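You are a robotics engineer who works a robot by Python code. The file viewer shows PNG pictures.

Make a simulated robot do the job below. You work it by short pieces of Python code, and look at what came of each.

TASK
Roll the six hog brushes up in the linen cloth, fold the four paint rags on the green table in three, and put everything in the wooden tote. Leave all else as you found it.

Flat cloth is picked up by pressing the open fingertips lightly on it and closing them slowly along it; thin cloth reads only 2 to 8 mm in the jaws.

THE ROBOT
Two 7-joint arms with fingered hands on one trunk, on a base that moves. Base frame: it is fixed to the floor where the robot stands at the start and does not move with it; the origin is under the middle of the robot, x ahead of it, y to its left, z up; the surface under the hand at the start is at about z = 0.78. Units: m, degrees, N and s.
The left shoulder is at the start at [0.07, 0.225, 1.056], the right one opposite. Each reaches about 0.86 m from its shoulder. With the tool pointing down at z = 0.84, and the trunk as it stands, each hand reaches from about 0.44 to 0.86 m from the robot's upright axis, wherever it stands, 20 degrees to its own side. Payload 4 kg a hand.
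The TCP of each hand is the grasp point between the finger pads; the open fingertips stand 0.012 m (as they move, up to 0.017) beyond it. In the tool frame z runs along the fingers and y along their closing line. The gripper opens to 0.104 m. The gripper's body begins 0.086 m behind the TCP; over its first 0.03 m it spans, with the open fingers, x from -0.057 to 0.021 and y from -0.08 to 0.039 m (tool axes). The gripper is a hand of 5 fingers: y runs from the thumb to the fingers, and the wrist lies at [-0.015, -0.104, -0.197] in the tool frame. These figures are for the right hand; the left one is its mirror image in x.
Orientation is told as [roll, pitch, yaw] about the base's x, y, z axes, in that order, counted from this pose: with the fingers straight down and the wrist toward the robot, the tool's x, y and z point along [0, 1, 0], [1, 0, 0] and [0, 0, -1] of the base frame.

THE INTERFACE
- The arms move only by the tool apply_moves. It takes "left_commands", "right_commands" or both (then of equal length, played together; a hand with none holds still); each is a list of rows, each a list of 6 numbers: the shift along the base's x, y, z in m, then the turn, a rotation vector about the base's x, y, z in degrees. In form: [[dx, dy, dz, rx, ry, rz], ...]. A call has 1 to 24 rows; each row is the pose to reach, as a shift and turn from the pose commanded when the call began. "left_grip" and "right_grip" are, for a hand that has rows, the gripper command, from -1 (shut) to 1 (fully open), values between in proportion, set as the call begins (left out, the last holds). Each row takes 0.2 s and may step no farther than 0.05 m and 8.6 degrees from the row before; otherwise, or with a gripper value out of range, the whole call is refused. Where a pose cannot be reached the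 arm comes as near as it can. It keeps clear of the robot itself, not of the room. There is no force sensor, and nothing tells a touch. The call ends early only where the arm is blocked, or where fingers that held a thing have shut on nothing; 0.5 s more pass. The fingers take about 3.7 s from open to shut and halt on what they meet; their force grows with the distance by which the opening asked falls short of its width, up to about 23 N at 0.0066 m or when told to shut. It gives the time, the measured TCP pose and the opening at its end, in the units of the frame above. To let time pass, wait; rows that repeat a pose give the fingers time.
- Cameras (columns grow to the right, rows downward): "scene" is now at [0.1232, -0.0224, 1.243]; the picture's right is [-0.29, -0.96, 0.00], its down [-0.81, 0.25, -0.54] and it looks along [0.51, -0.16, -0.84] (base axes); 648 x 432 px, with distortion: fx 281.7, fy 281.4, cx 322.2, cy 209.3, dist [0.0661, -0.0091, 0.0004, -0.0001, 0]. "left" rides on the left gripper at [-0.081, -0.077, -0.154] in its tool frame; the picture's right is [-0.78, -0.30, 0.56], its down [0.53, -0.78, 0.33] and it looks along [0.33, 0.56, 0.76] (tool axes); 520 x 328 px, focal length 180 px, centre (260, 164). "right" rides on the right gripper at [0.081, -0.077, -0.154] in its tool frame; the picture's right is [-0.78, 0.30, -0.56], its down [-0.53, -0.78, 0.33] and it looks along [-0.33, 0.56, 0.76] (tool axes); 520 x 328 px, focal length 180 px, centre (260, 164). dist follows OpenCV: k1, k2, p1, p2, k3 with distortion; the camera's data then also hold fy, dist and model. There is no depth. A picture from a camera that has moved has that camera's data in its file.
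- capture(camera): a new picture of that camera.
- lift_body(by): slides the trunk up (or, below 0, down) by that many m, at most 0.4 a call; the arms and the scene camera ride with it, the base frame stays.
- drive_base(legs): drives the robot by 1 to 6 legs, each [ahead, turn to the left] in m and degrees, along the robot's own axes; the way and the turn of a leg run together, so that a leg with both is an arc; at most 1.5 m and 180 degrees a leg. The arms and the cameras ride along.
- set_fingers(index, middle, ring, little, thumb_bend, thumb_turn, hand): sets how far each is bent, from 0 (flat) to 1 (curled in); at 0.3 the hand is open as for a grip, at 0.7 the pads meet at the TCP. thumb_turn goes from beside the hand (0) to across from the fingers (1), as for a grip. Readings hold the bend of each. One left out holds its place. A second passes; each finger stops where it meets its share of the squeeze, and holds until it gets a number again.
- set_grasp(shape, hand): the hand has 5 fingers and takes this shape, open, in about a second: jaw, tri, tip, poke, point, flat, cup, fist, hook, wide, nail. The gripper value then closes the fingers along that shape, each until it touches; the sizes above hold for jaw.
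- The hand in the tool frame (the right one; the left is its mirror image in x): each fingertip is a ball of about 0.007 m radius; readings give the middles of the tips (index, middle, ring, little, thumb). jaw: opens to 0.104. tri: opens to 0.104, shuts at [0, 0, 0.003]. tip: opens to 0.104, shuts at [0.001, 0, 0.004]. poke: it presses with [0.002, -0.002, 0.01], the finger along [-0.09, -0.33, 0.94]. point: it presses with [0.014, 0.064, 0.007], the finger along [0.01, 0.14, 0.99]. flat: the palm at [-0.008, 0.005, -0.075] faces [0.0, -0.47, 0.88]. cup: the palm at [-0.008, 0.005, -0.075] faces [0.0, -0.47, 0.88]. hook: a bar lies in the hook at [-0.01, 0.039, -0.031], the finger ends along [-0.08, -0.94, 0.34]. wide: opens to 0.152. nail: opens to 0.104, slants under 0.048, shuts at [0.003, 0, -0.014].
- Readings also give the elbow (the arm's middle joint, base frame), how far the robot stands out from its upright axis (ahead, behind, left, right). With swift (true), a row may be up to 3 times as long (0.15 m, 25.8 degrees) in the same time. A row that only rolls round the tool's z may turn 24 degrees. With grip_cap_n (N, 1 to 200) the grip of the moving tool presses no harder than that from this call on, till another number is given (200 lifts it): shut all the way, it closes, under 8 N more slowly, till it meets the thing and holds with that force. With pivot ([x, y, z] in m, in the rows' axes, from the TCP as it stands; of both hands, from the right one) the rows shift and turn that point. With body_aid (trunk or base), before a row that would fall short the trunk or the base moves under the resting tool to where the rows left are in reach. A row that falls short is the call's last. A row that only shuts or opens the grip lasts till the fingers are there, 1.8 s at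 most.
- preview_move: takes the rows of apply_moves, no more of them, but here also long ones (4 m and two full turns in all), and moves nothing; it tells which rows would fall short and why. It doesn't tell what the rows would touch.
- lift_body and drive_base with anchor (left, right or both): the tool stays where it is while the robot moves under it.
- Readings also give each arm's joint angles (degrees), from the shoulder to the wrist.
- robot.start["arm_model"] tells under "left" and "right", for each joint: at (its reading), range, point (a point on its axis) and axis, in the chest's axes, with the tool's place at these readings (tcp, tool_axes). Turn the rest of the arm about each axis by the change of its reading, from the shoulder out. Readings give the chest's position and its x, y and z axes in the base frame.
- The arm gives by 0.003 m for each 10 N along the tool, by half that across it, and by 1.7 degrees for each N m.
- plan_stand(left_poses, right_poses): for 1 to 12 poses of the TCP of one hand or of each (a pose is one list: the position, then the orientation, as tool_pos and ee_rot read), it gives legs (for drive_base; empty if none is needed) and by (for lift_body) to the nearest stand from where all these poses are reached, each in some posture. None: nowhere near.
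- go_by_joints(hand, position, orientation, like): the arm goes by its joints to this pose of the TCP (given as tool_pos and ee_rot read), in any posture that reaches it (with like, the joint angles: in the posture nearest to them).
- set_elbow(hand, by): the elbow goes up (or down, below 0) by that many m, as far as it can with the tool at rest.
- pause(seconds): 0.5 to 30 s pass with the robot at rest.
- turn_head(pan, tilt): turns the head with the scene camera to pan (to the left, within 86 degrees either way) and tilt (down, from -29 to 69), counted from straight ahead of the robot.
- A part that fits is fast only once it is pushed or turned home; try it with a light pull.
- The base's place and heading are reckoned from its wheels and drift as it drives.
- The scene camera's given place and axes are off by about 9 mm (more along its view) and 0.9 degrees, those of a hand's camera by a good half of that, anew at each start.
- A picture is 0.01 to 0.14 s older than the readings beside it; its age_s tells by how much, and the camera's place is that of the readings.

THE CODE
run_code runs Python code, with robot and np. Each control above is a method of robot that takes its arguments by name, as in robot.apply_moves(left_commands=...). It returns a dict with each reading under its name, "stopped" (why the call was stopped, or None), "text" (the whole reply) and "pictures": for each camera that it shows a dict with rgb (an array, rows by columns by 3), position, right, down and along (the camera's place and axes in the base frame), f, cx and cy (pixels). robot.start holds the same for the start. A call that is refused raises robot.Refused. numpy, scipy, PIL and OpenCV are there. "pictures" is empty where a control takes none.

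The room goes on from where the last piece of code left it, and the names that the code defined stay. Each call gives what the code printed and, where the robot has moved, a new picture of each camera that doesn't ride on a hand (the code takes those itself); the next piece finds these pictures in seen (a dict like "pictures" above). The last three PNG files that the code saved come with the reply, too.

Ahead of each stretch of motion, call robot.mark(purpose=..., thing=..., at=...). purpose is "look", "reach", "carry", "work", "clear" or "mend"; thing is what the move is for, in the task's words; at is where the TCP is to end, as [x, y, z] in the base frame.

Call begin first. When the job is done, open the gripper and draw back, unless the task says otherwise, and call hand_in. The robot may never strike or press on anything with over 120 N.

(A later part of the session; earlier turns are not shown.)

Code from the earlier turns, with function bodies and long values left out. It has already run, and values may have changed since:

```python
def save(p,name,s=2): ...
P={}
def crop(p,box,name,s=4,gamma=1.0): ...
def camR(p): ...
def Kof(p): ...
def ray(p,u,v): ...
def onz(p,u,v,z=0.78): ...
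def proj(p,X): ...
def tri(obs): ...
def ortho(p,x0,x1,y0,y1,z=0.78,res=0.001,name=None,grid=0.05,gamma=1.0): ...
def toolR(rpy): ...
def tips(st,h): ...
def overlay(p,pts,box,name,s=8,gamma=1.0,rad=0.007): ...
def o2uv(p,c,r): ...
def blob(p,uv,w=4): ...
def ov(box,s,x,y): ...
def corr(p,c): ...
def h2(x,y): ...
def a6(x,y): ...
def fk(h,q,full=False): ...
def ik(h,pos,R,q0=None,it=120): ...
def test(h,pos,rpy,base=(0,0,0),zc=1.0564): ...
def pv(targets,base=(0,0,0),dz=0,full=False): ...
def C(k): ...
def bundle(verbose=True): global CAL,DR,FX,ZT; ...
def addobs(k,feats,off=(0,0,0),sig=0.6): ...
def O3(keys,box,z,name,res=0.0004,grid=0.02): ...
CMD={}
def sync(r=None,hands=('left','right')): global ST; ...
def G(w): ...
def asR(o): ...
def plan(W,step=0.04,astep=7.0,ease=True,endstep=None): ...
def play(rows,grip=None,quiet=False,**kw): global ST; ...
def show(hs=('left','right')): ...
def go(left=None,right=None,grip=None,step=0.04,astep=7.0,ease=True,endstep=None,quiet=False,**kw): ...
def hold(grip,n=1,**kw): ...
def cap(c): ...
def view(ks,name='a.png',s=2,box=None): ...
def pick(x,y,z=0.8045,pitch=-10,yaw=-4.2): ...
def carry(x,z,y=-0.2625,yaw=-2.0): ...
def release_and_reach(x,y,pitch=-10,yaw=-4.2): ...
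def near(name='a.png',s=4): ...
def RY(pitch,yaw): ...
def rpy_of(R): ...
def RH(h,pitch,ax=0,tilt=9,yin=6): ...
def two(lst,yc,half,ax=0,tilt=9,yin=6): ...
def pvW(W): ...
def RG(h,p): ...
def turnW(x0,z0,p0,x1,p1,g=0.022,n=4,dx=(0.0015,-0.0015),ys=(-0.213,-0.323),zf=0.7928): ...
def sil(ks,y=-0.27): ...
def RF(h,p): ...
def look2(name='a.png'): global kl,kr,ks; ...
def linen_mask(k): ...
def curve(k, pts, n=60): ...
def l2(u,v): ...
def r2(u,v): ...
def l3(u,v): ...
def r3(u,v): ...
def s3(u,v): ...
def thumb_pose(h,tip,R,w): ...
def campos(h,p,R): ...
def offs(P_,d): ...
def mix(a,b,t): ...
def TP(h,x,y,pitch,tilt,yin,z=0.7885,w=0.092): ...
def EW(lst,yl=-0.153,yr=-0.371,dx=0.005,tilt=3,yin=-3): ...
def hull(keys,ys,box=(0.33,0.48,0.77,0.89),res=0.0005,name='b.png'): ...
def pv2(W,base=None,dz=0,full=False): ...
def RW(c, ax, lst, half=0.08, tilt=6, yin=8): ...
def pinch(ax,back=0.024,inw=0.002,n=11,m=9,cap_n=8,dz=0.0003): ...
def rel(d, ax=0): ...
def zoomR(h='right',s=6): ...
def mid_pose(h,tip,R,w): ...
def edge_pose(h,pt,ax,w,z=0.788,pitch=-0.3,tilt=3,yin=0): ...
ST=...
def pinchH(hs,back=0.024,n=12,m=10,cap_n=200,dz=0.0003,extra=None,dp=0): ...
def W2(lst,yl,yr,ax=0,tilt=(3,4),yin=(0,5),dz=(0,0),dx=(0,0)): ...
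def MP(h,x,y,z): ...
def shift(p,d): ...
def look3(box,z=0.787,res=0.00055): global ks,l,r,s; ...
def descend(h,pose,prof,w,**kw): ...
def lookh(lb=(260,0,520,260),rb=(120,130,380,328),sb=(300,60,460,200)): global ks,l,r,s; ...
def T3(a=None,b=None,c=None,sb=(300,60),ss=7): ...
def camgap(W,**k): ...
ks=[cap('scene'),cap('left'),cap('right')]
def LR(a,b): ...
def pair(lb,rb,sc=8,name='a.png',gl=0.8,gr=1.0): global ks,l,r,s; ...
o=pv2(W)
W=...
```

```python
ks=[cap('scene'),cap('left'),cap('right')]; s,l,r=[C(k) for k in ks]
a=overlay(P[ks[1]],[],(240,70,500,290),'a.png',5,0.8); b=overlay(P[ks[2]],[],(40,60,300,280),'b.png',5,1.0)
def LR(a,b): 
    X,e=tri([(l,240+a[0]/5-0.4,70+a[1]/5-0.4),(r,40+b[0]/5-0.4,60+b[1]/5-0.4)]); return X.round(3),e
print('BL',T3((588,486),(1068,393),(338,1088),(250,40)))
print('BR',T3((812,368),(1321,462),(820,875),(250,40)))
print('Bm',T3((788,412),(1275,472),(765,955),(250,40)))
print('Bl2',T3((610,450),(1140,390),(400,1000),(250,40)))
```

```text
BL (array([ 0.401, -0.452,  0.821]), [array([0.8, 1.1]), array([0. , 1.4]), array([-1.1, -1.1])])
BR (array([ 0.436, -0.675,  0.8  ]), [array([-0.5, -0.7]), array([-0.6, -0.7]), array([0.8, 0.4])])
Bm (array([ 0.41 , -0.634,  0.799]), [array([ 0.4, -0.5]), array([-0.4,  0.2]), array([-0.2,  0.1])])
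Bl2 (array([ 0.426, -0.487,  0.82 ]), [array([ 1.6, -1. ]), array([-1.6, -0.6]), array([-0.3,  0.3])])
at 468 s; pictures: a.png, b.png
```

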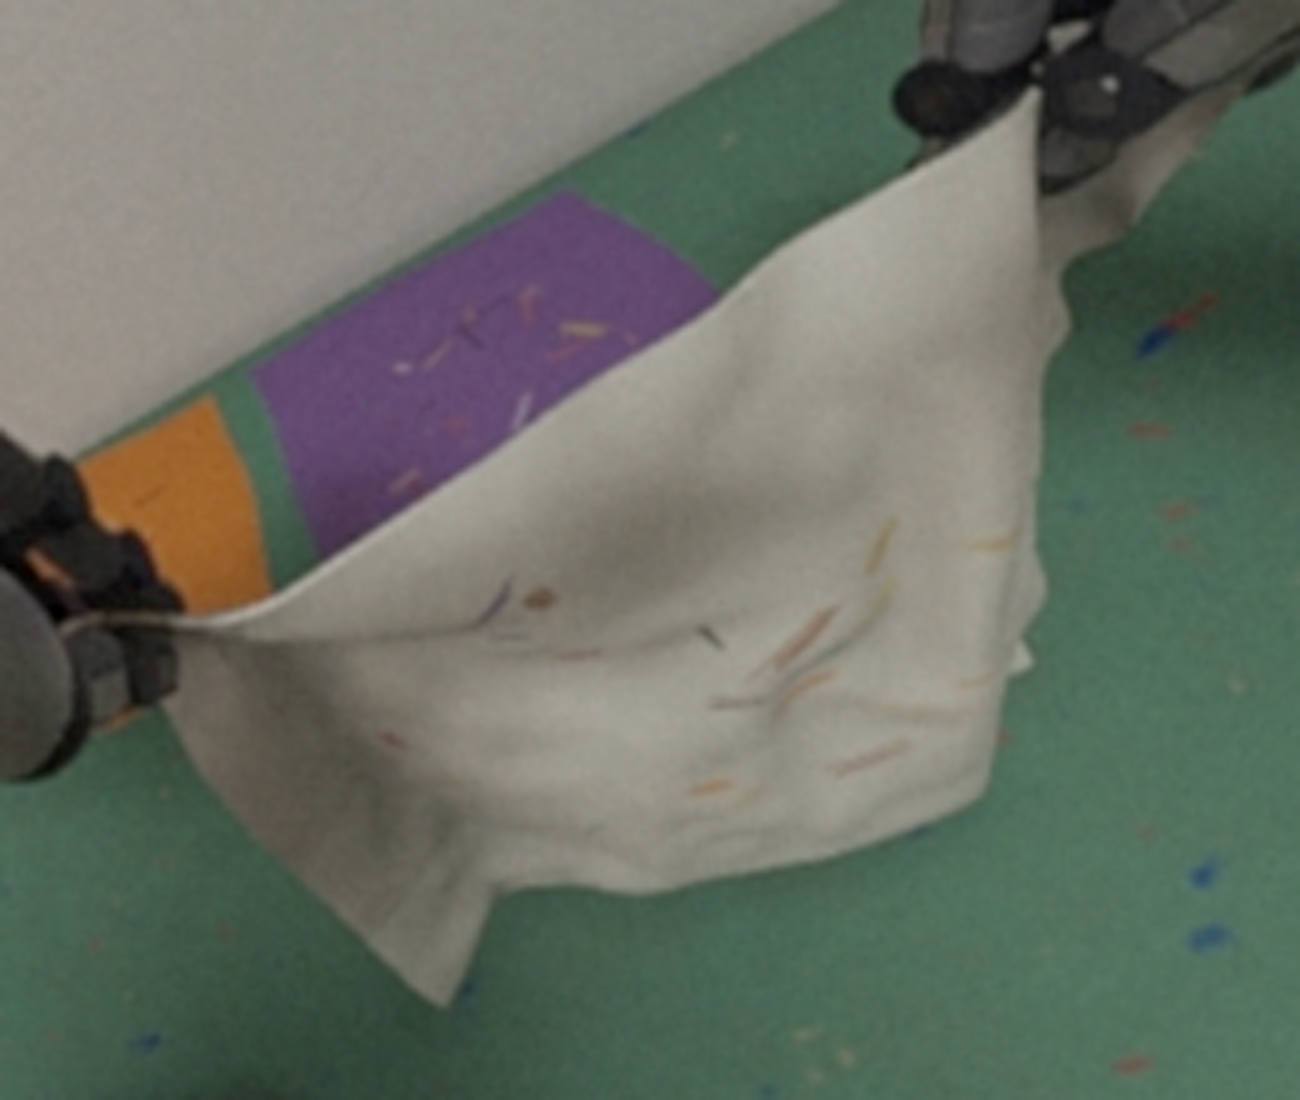

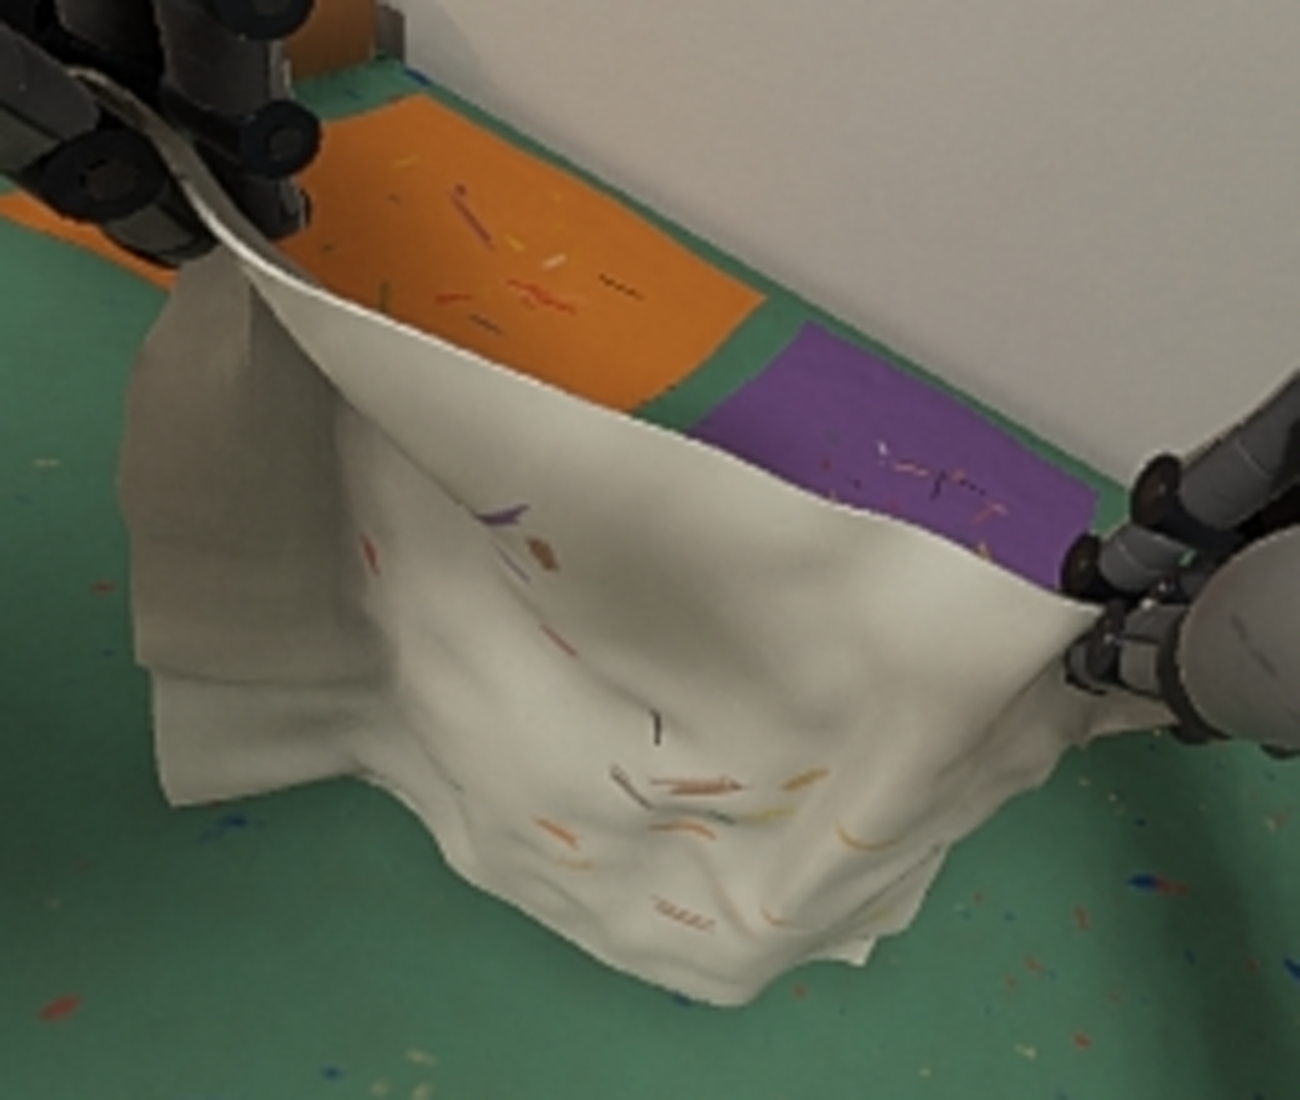

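```python
W=W2([(0.422,1.025,-18),(0.405,1.0,-16),(0.345,0.96,-12),(0.275,0.93,-8)],-0.456,-0.652,tilt=(4,5),yin=(0,0),dz=(-0.019,0))
print(camgap(W)); o=pv2(W); print(o)
if o.startswith('every'):
    robot.mark(purpose='work',thing='white paint rag',at=[0.275,-0.652,0.93])
    go(**W,step=0.016)
    look3((0.26,0.54,-0.72,-0.38),0.783)
```

```text
[[0.061 0.062 0.062 0.062 0.062 0.062 0.062]
 [0.195 0.197 0.197 0.197 0.197 0.197 0.197]]
every row is in reach
t471.3 left [0.2742, -0.4555, 0.9114] [-4.1, -7.7, -0.1] w 0.0 err mm [-0.8, 0.5, 0.4] elb [0.353, -0.199, 1.13]
t471.3 right [0.2751, -0.6513, 0.9297] [4.9, -8.1, 0.2] w 0.0 err mm [0.1, 0.7, -0.3] elb [-0.121, -0.843, 1.131]
at 472 s; pictures: scene, a.png, b.png
```

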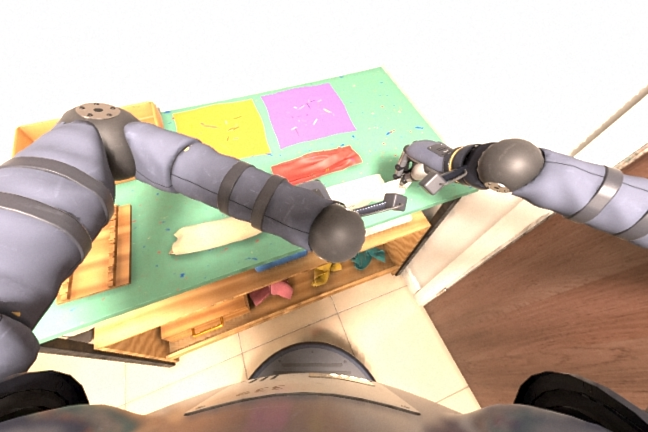

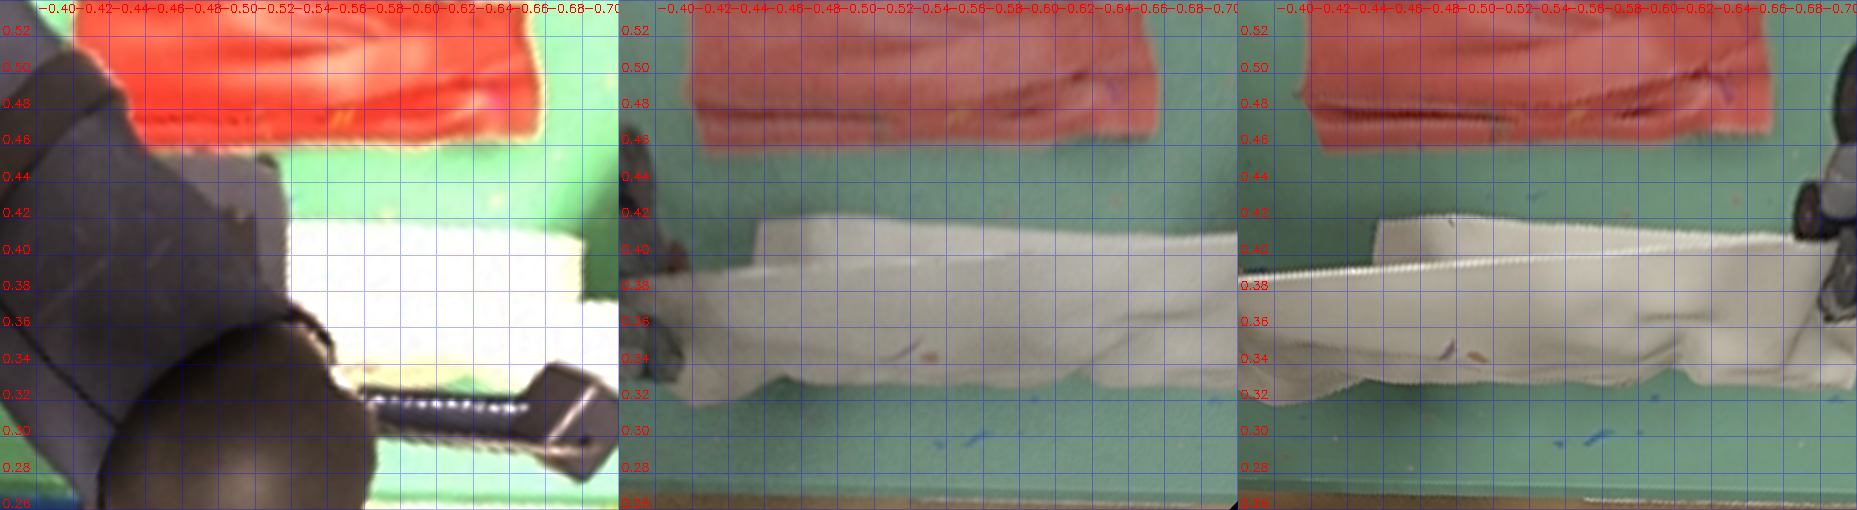

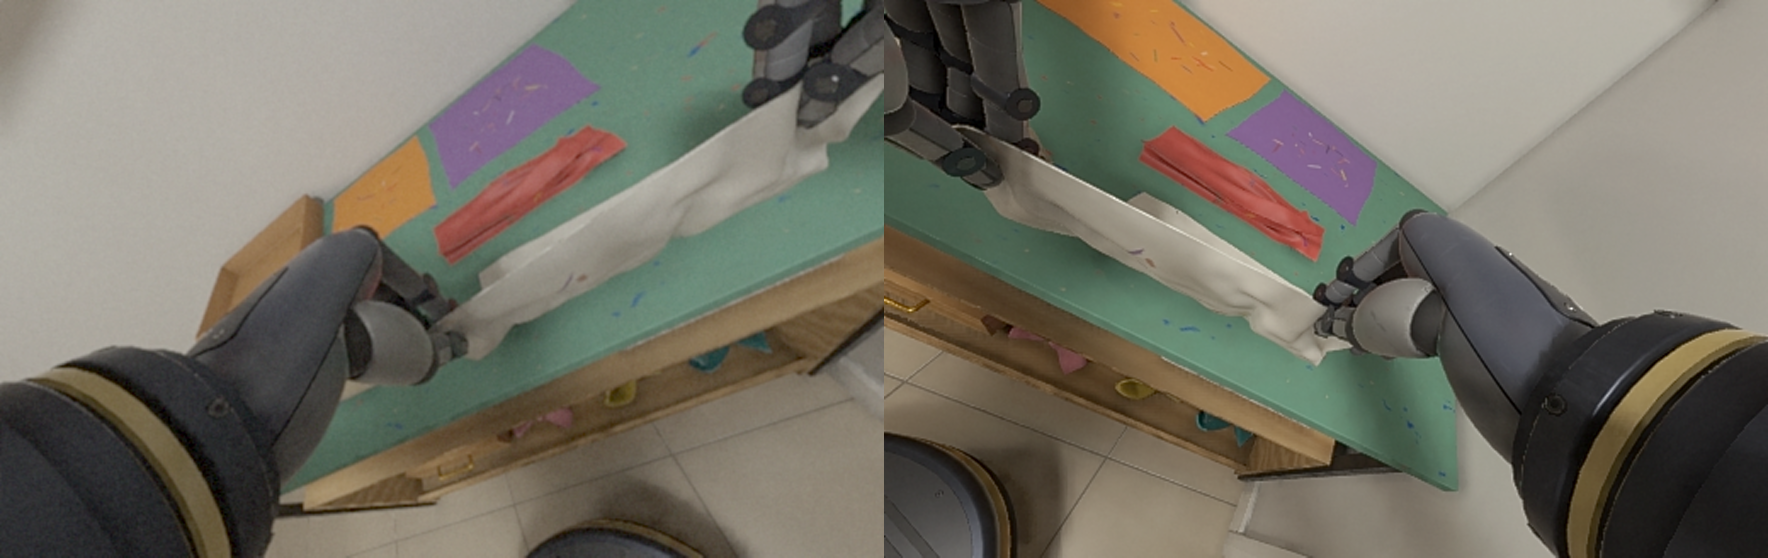

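```python
W={'left':[(np.array([x,y,z]),RH('left',p,0,4,0)) for x,y,z,p in [(0.335,-0.459,0.913,-10),(0.385,-0.466,0.875,-12),(0.425,-0.471,0.834,-14)]],
   'right':[(np.array([x,y,z]),RH('right',p,0,5,0)) for x,y,z,p in [(0.328,-0.654,0.932,-10),(0.378,-0.661,0.894,-12),(0.418,-0.666,0.853,-14)]]}
robot.mark(purpose='work',thing='white paint rag',at=[0.418,-0.666,0.853])
go(**W,step=0.014)
look3((0.26,0.54,-0.74,-0.40),0.787)
```

```text
t475.0 left [0.4246, -0.4709, 0.8339] [-4.1, -14.1, 0.0] w 0.0 err mm [-0.4, 0.1, -0.1] elb [0.358, -0.168, 1.121]
t475.0 right [0.4182, -0.6654, 0.8525] [5.0, -13.9, 0.2] w 0.0 err mm [0.2, 0.6, -0.5] elb [-0.018, -0.8, 1.071]
at 475 s; pictures: scene, a.png, b.png
```

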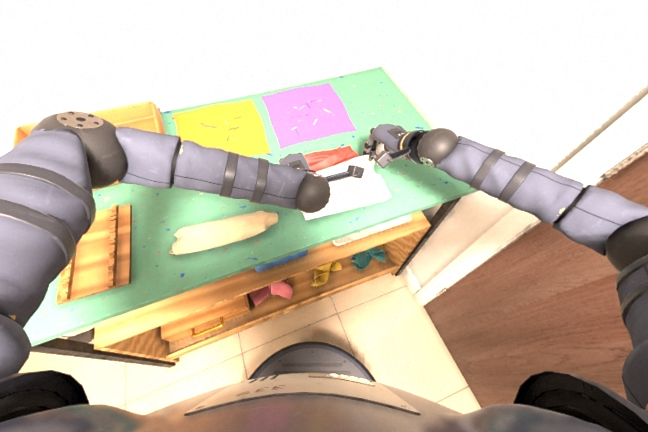

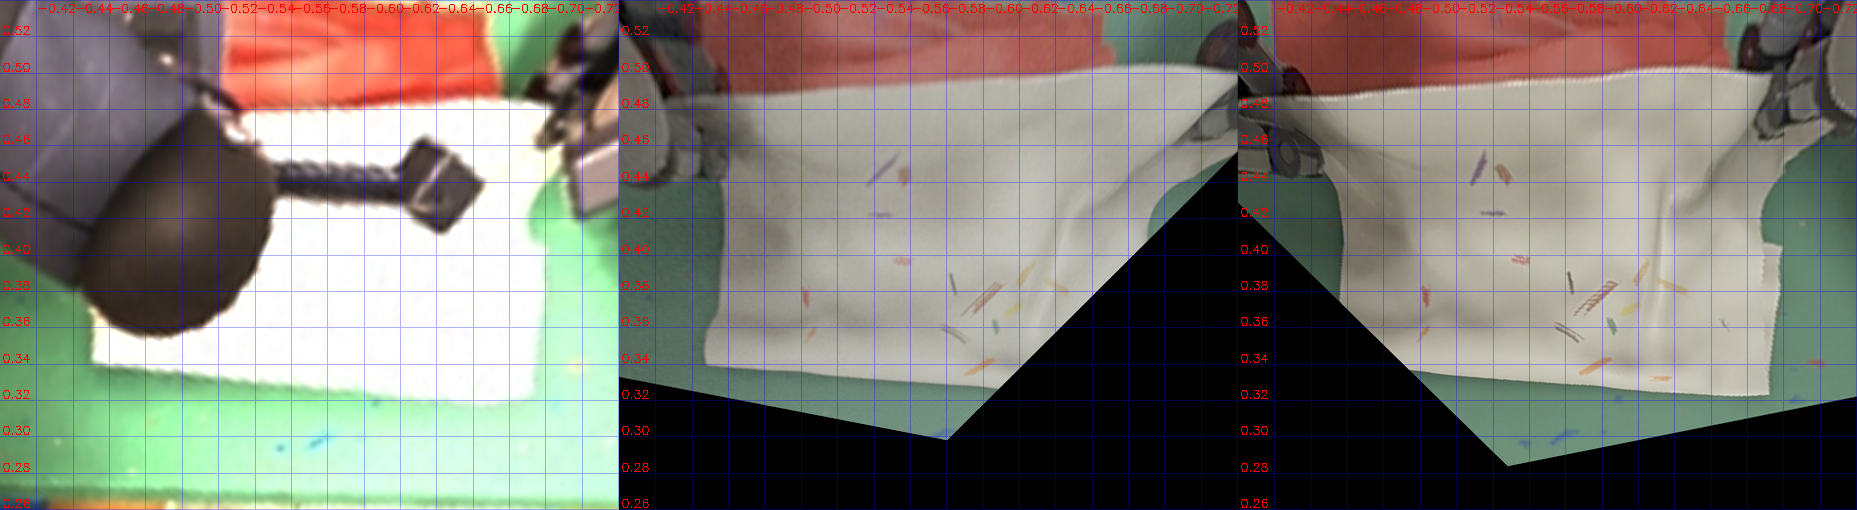

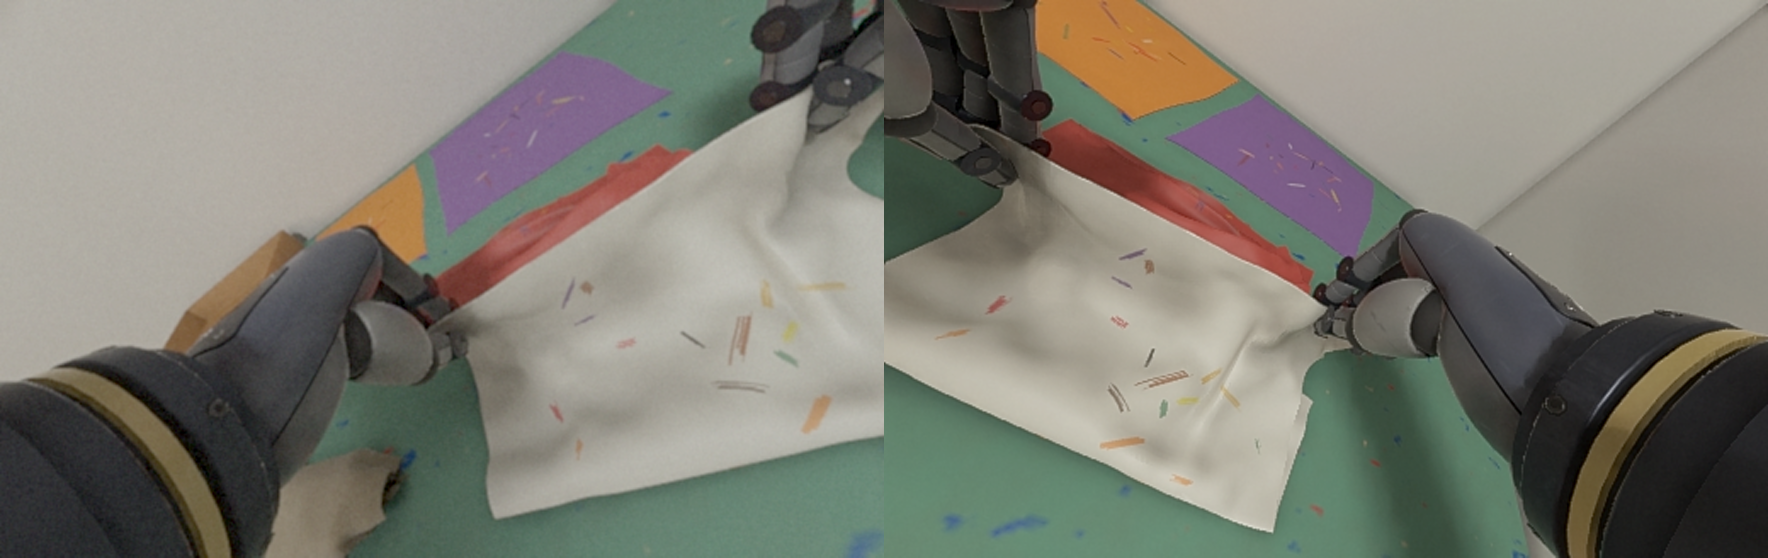

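```python
W={'left':[(np.array([x,-0.471,z]),RH('left',p,0,4,0)) for x,z,p in [(0.415,0.821,-18),(0.399,0.81,-24),(0.379,0.803,-30)]],
   'right':[(np.array([x,-0.666,z]),RH('right',p,0,5,0)) for x,z,p in [(0.402,0.835,-18),(0.375,0.816,-24),(0.343,0.803,-30)]]}
print(pv2(W))
robot.mark(purpose='work',thing='white paint rag',at=[0.343,-0.666,0.803])
go(**W,step=0.012)
look3((0.26,0.50,-0.74,-0.40),0.787)
```

```text
every row is in reach
t477.5 left [0.3789, -0.4706, 0.8032] [-4.1, -29.9, -0.1] w 0.0 err mm [-0.1, 0.4, 0.2] elb [0.326, -0.203, 1.066]
t477.5 right [0.343, -0.6656, 0.8029] [4.7, -29.7, 0.4] w 0.0 err mm [0.0, 0.4, -0.1] elb [-0.135, -0.774, 0.999]
at 478 s; pictures: scene, a.png, b.png
```

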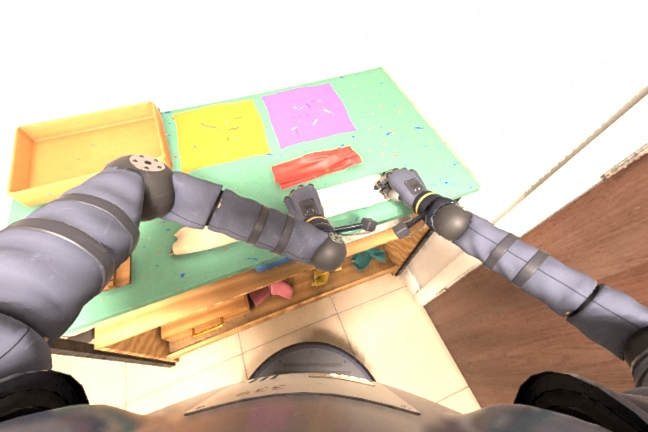

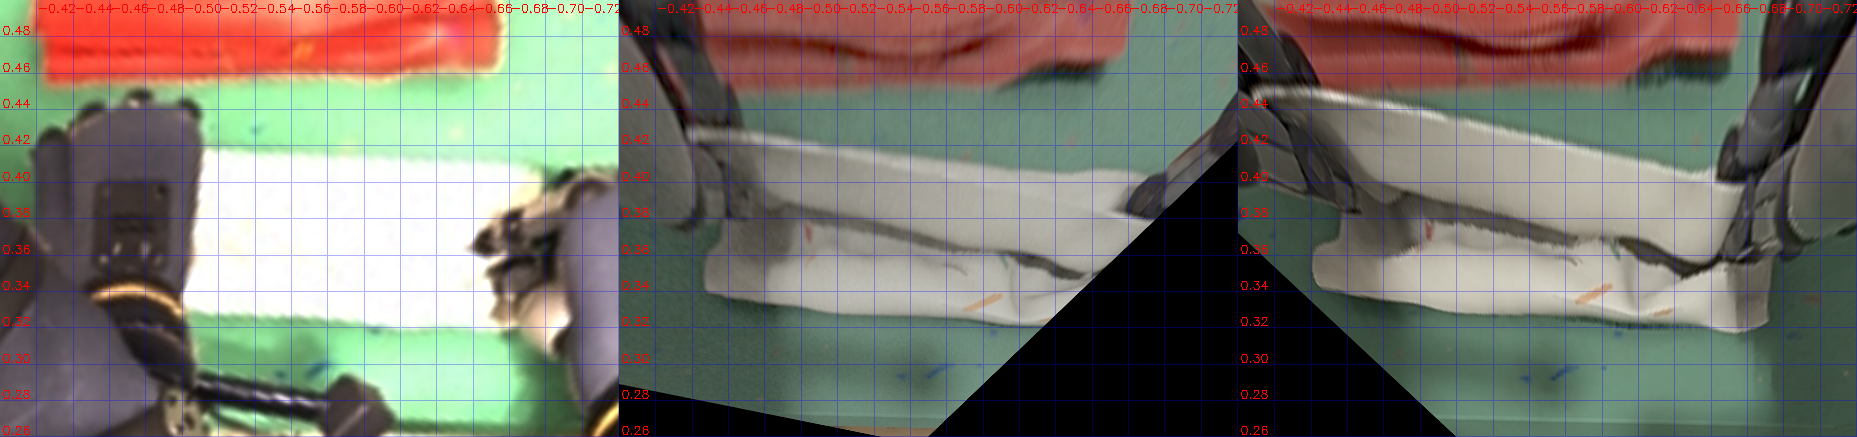

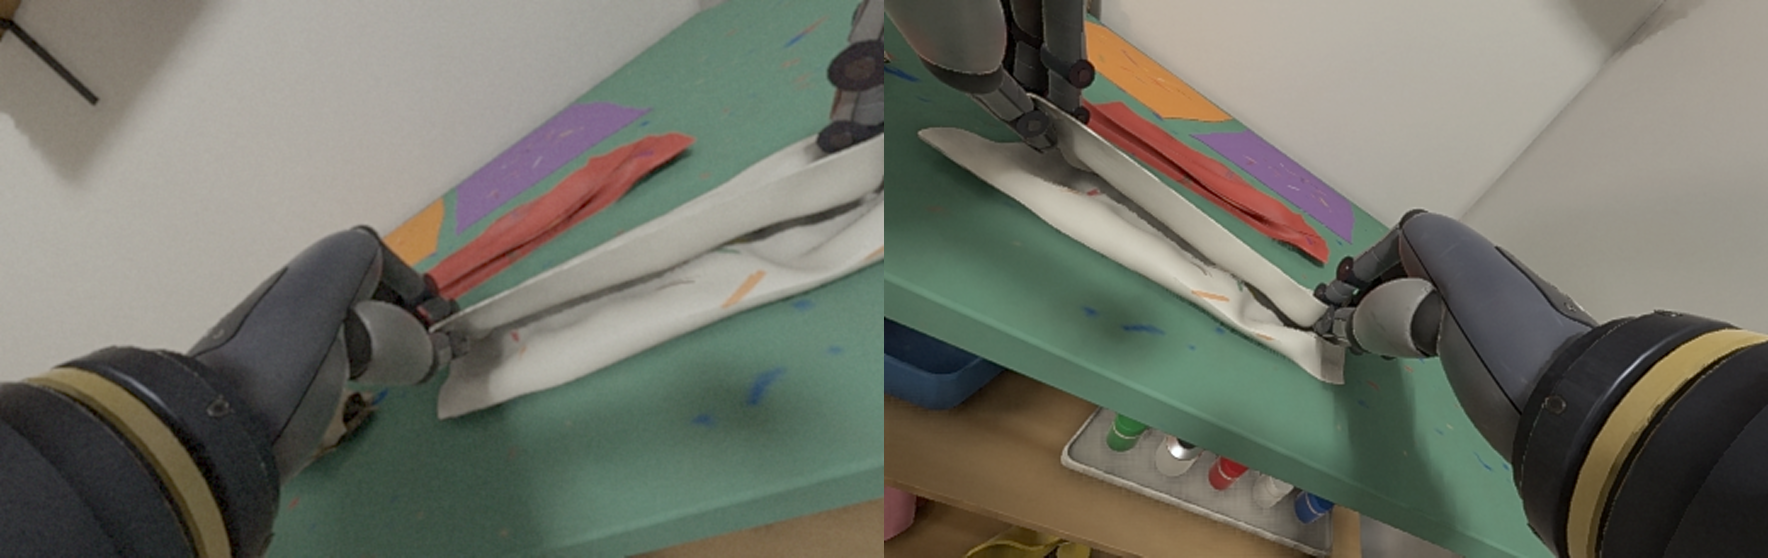

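```python
robot.mark(purpose='clear',thing='white paint rag',at=[0.33,-0.666,0.88])
rows={h:np.array([np.r_[CMD[h][1][:,1]*d,0,0,0] for d in (0.002,0.005,0.008,0.010)]) for h in ('left','right')}
play(rows,{'left':G(0.02),'right':G(0.02)},quiet=True)
W={'left':[(np.array([x,-0.471,z]),RH('left',p,0,4,0)) for x,z,p in [(0.365,0.809,-18),(0.335,0.809,-6),(0.32,0.83,-4),(0.34,0.885,-6)]],
   'right':[(np.array([x,-0.666,z]),RH('right',p,0,5,0)) for x,z,p in [(0.335,0.809,-18),(0.31,0.809,-6),(0.30,0.83,-4),(0.335,0.885,-6)]]}
go(**W,step=0.015)
look3((0.26,0.50,-0.74,-0.40),0.787)
```

```text
t481.7 left [0.3397, -0.4707, 0.8852] [-4.0, -5.7, -0.1] w 0.021 err mm [-0.3, 0.3, 0.2] elb [0.356, -0.167, 1.114]
t481.7 right [0.3356, -0.6659, 0.8845] [5.0, -5.7, -0.1] w 0.0194 err mm [0.6, 0.1, -0.5] elb [-0.068, -0.828, 1.102]
at 482 s; pictures: scene, a.png, b.png
```

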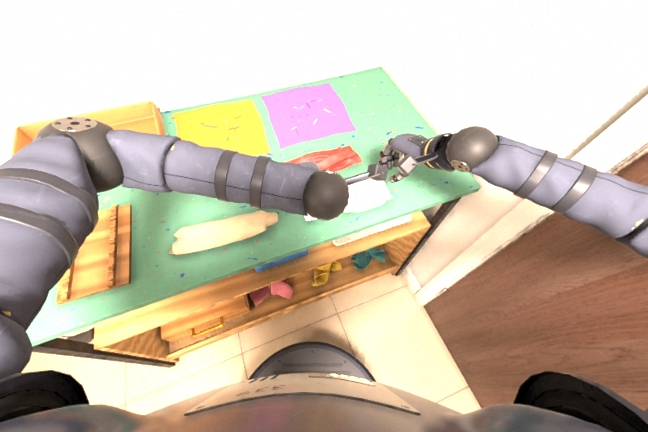

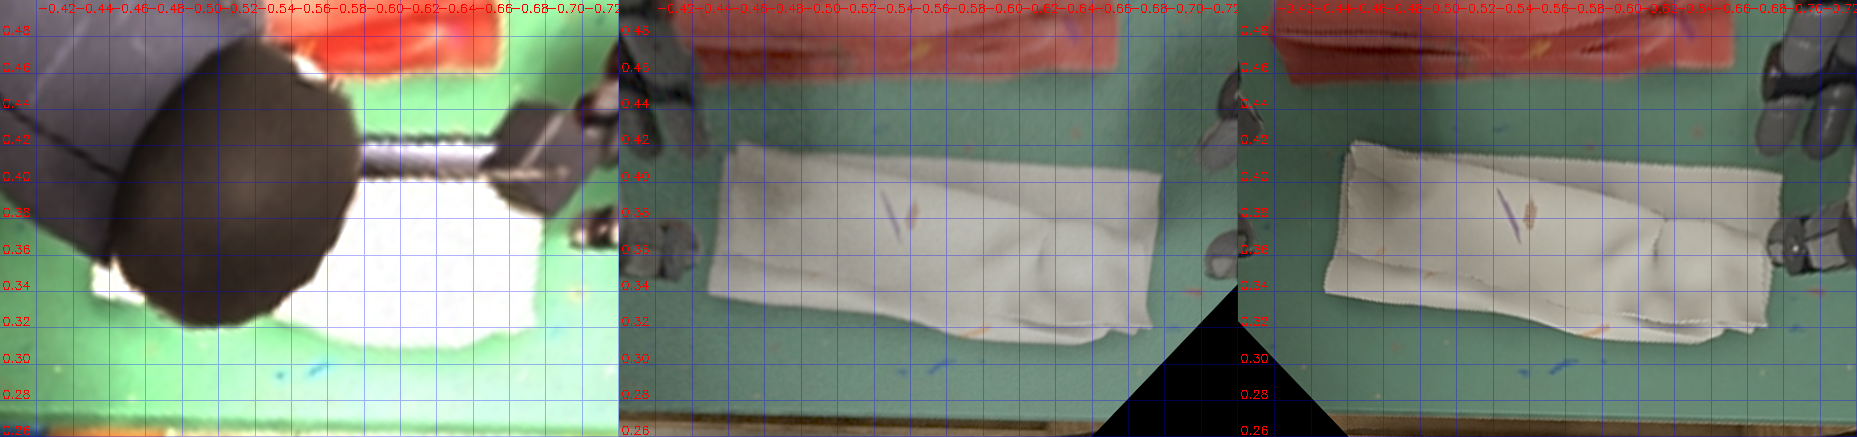

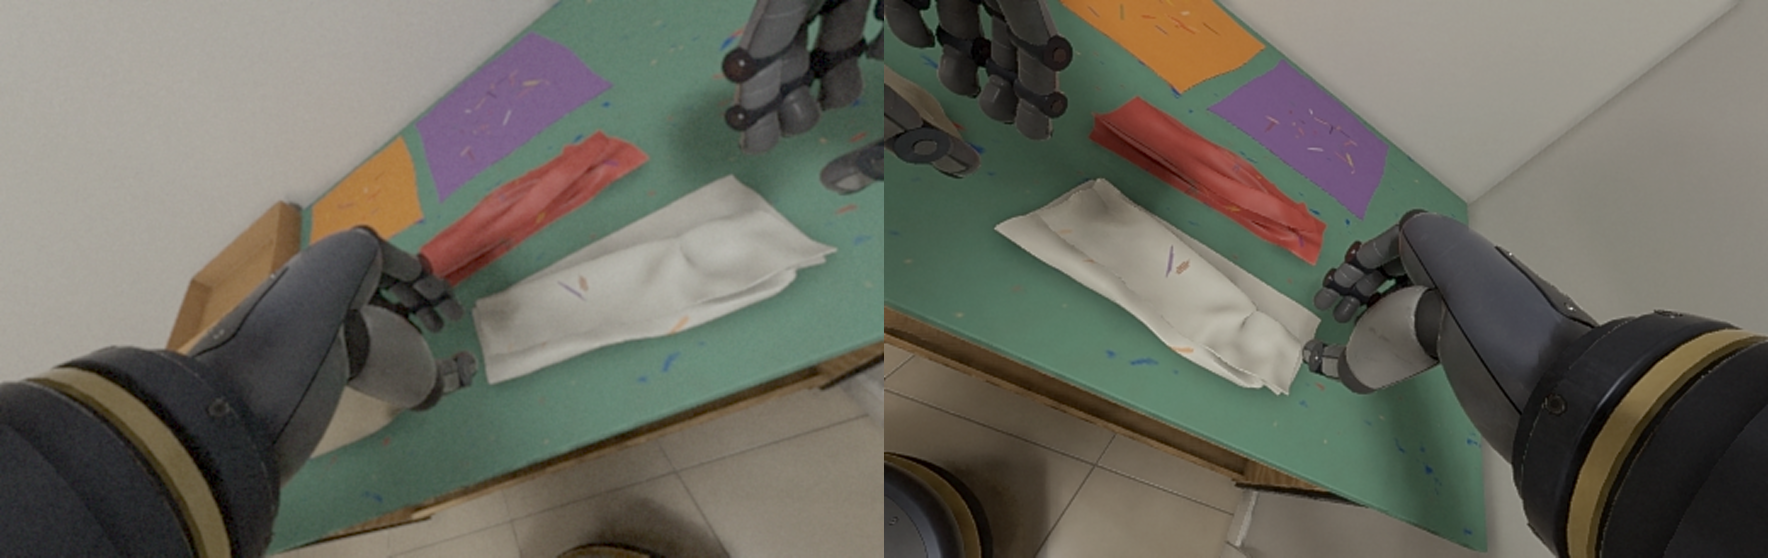

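```python
O3([ks[0]],(0.55,0.90,-0.78,-0.14),0.7825,'a.png',res=0.00045)
base=(-0.010,-0.319,-12)
for nm,yl,yr in (('purple',-0.505,-0.69),('orange',-0.225,-0.41)):
    for dz in (0,-0.08):
        print(nm,dz,pv2(W2([(0.68,0.84,-1),(0.68,0.792,-1),(0.57,0.84,-4),(0.63,0.80,16),(0.68,0.803,0)],yl,yr,tilt=(2,2),yin=(0,0)),base=base,dz=dz))
```

```text
purple 0 every row is in reach
purple -0.08 every row is in reach
orange 0 every row is in reach
orange -0.08 every row is in reach
at 482 s; pictures: scene, a.png
```

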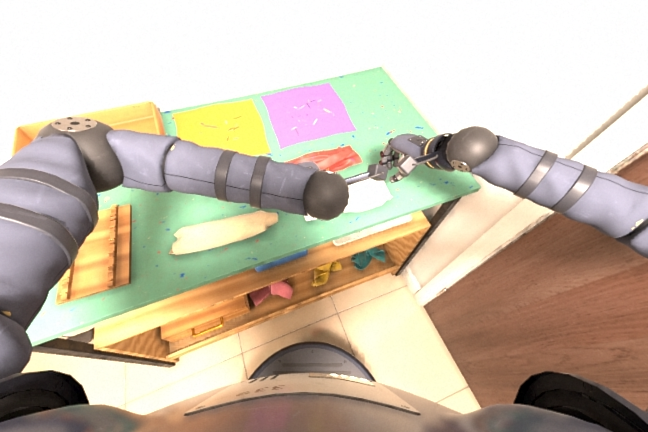

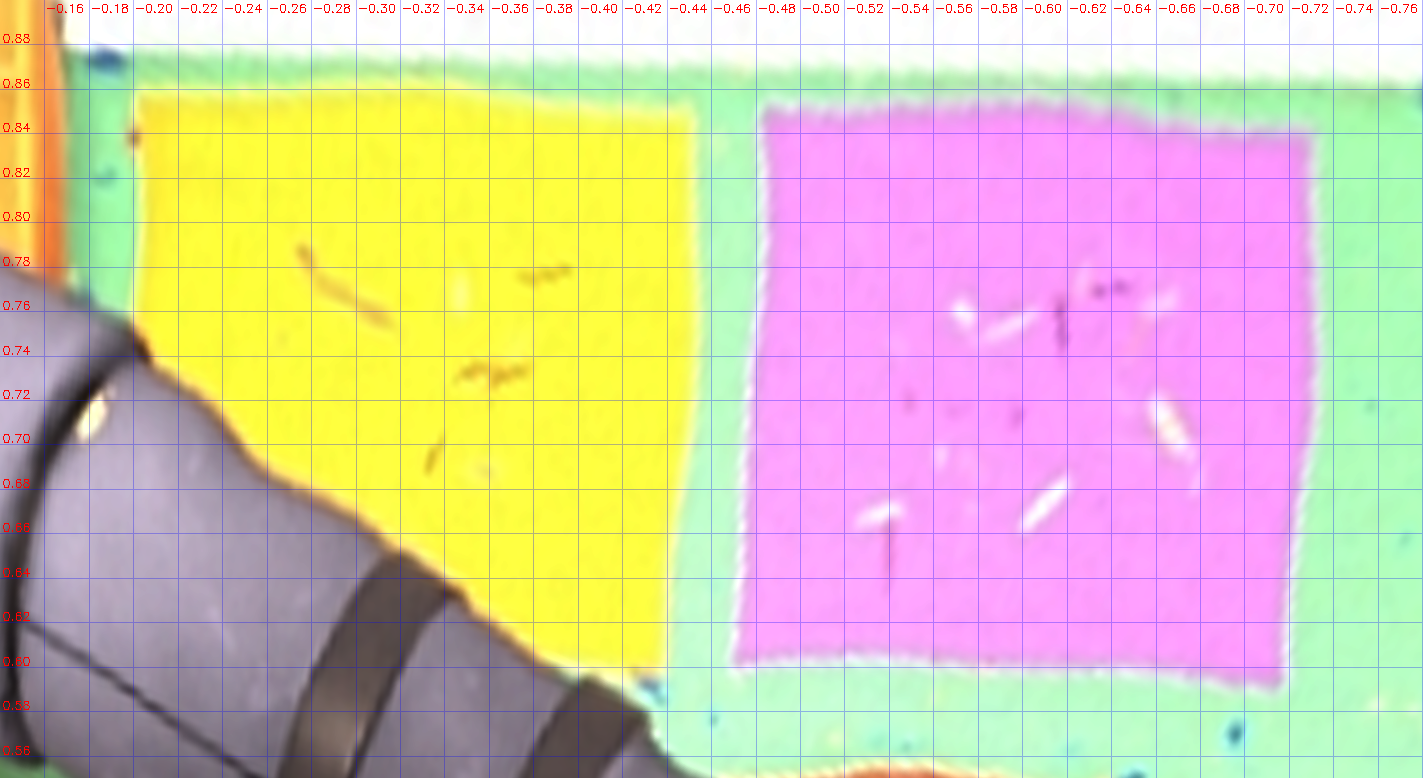

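```python
robot.mark(purpose='reach',thing='purple paint rag',at=[0.675,-0.69,0.83])
rr=robot.drive_base(legs=[[0.10,10.8]]); sync(rr); print(rr['stopped'],ST['robot x, y, heading']); show()
ks=[cap('scene'),cap('left'),cap('right')]; s,l,r=[C(k) for k in ks]
O3(ks,(0.44,0.90,-0.78,-0.42),0.7825,'a.png',res=0.0006)
```

```text
None [-0.0079, -0.3201, -12.0]
t483.4 left [0.4581, -0.414, 0.8857] [-4.1, -6.0, 11.1] w 0.021 err mm [0.0, 0.0, 0.0] elb [0.418, -0.114, 1.113]
t483.4 right [0.4902, -0.6057, 0.8854] [5.0, -5.8, 10.7] w 0.0194 err mm [0.0, 0.0, 0.0] elb [0.126, -0.841, 1.102]
at 483 s; pictures: scene, a.png
```

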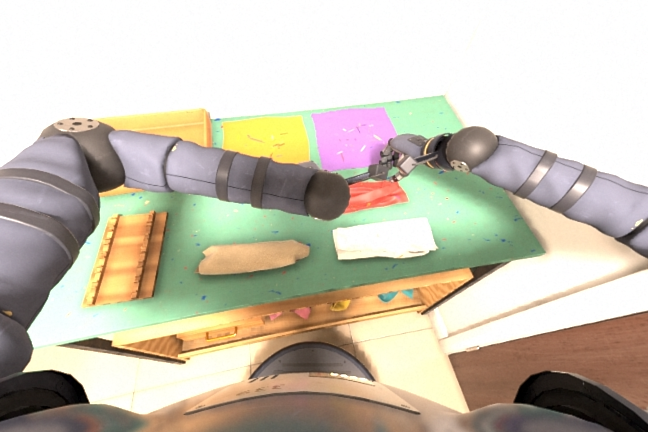

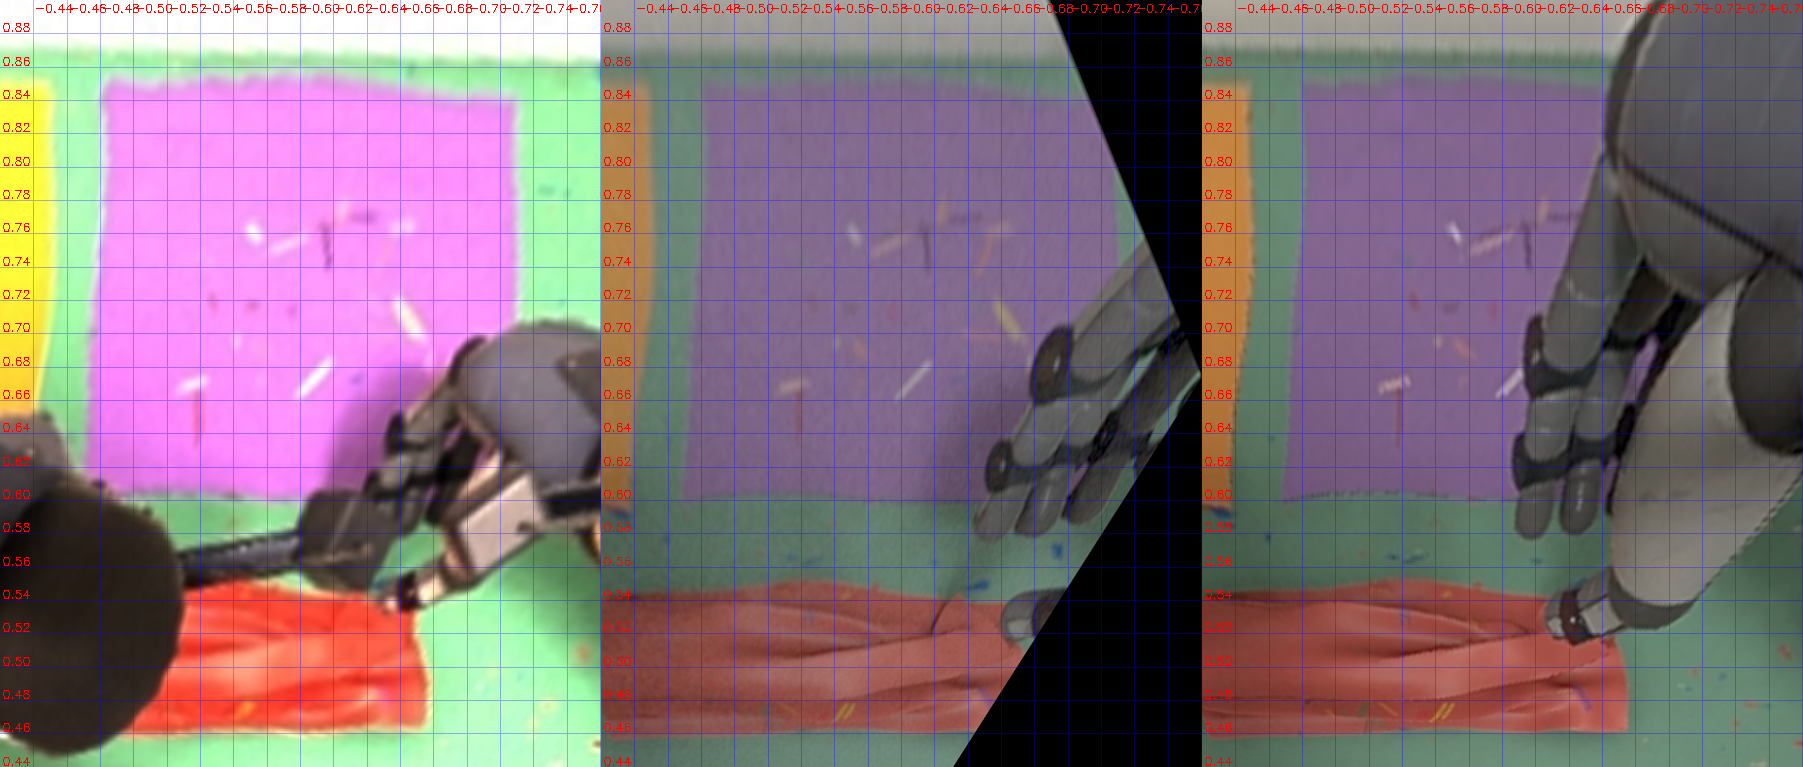

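```python
cP=(0.599,-0.595); axP=-2.5; w=0.057
W=RW(cP,axP,[(0.055,0.845,-3),(0.081,0.808,-1.2),(0.082,0.791,-1.2)],half=0.095,tilt=2,yin=3)
print(camgap(W)); print(pv2(W))
robot.mark(purpose='reach',thing='purple paint rag',at=list(W['right'][-1][0]))
go(**W,grip={'left':G(w),'right':G(w)},step=0.03,endstep=0.004)
print(tips(ST,'left').round(4)); print(tips(ST,'right').round(4))
look3((0.56,0.88,-0.76,-0.44),0.7825)
```

```text
[[0.055 0.052 0.05  0.049 0.048 0.047 0.047 0.047 0.047]
 [0.193 0.192 0.191 0.19  0.19  0.19  0.19  0.19  0.19 ]]
every row is in reach
t486.3 left [0.6859, -0.5033, 0.7932] [-2.2, -1.4, -5.6] w 0.0563 err mm [0.8, 0.4, 2.2] elb [0.366, -0.272, 1.092]
t486.3 right [0.6779, -0.6929, 0.7932] [2.0, -1.4, 0.5] w 0.0557 err mm [1.1, 0.6, 2.2] elb [0.273, -0.697, 1.076]
[[ 0.7199 -0.5127  0.7907]
 [ 0.7235 -0.4963  0.7899]
 [ 0.7247 -0.48    0.7934]
 [ 0.7271 -0.4638  0.8055]
 [ 0.6501 -0.5005  0.7891]]
[[ 0.7143 -0.6866  0.7897]
 [ 0.7131 -0.7038  0.7904]
 [ 0.7143 -0.7198  0.7934]
 [ 0.7155 -0.7356  0.805 ]
 [ 0.6414 -0.6941  0.7895]]
at 486 s; pictures: scene, a.png, b.png
```

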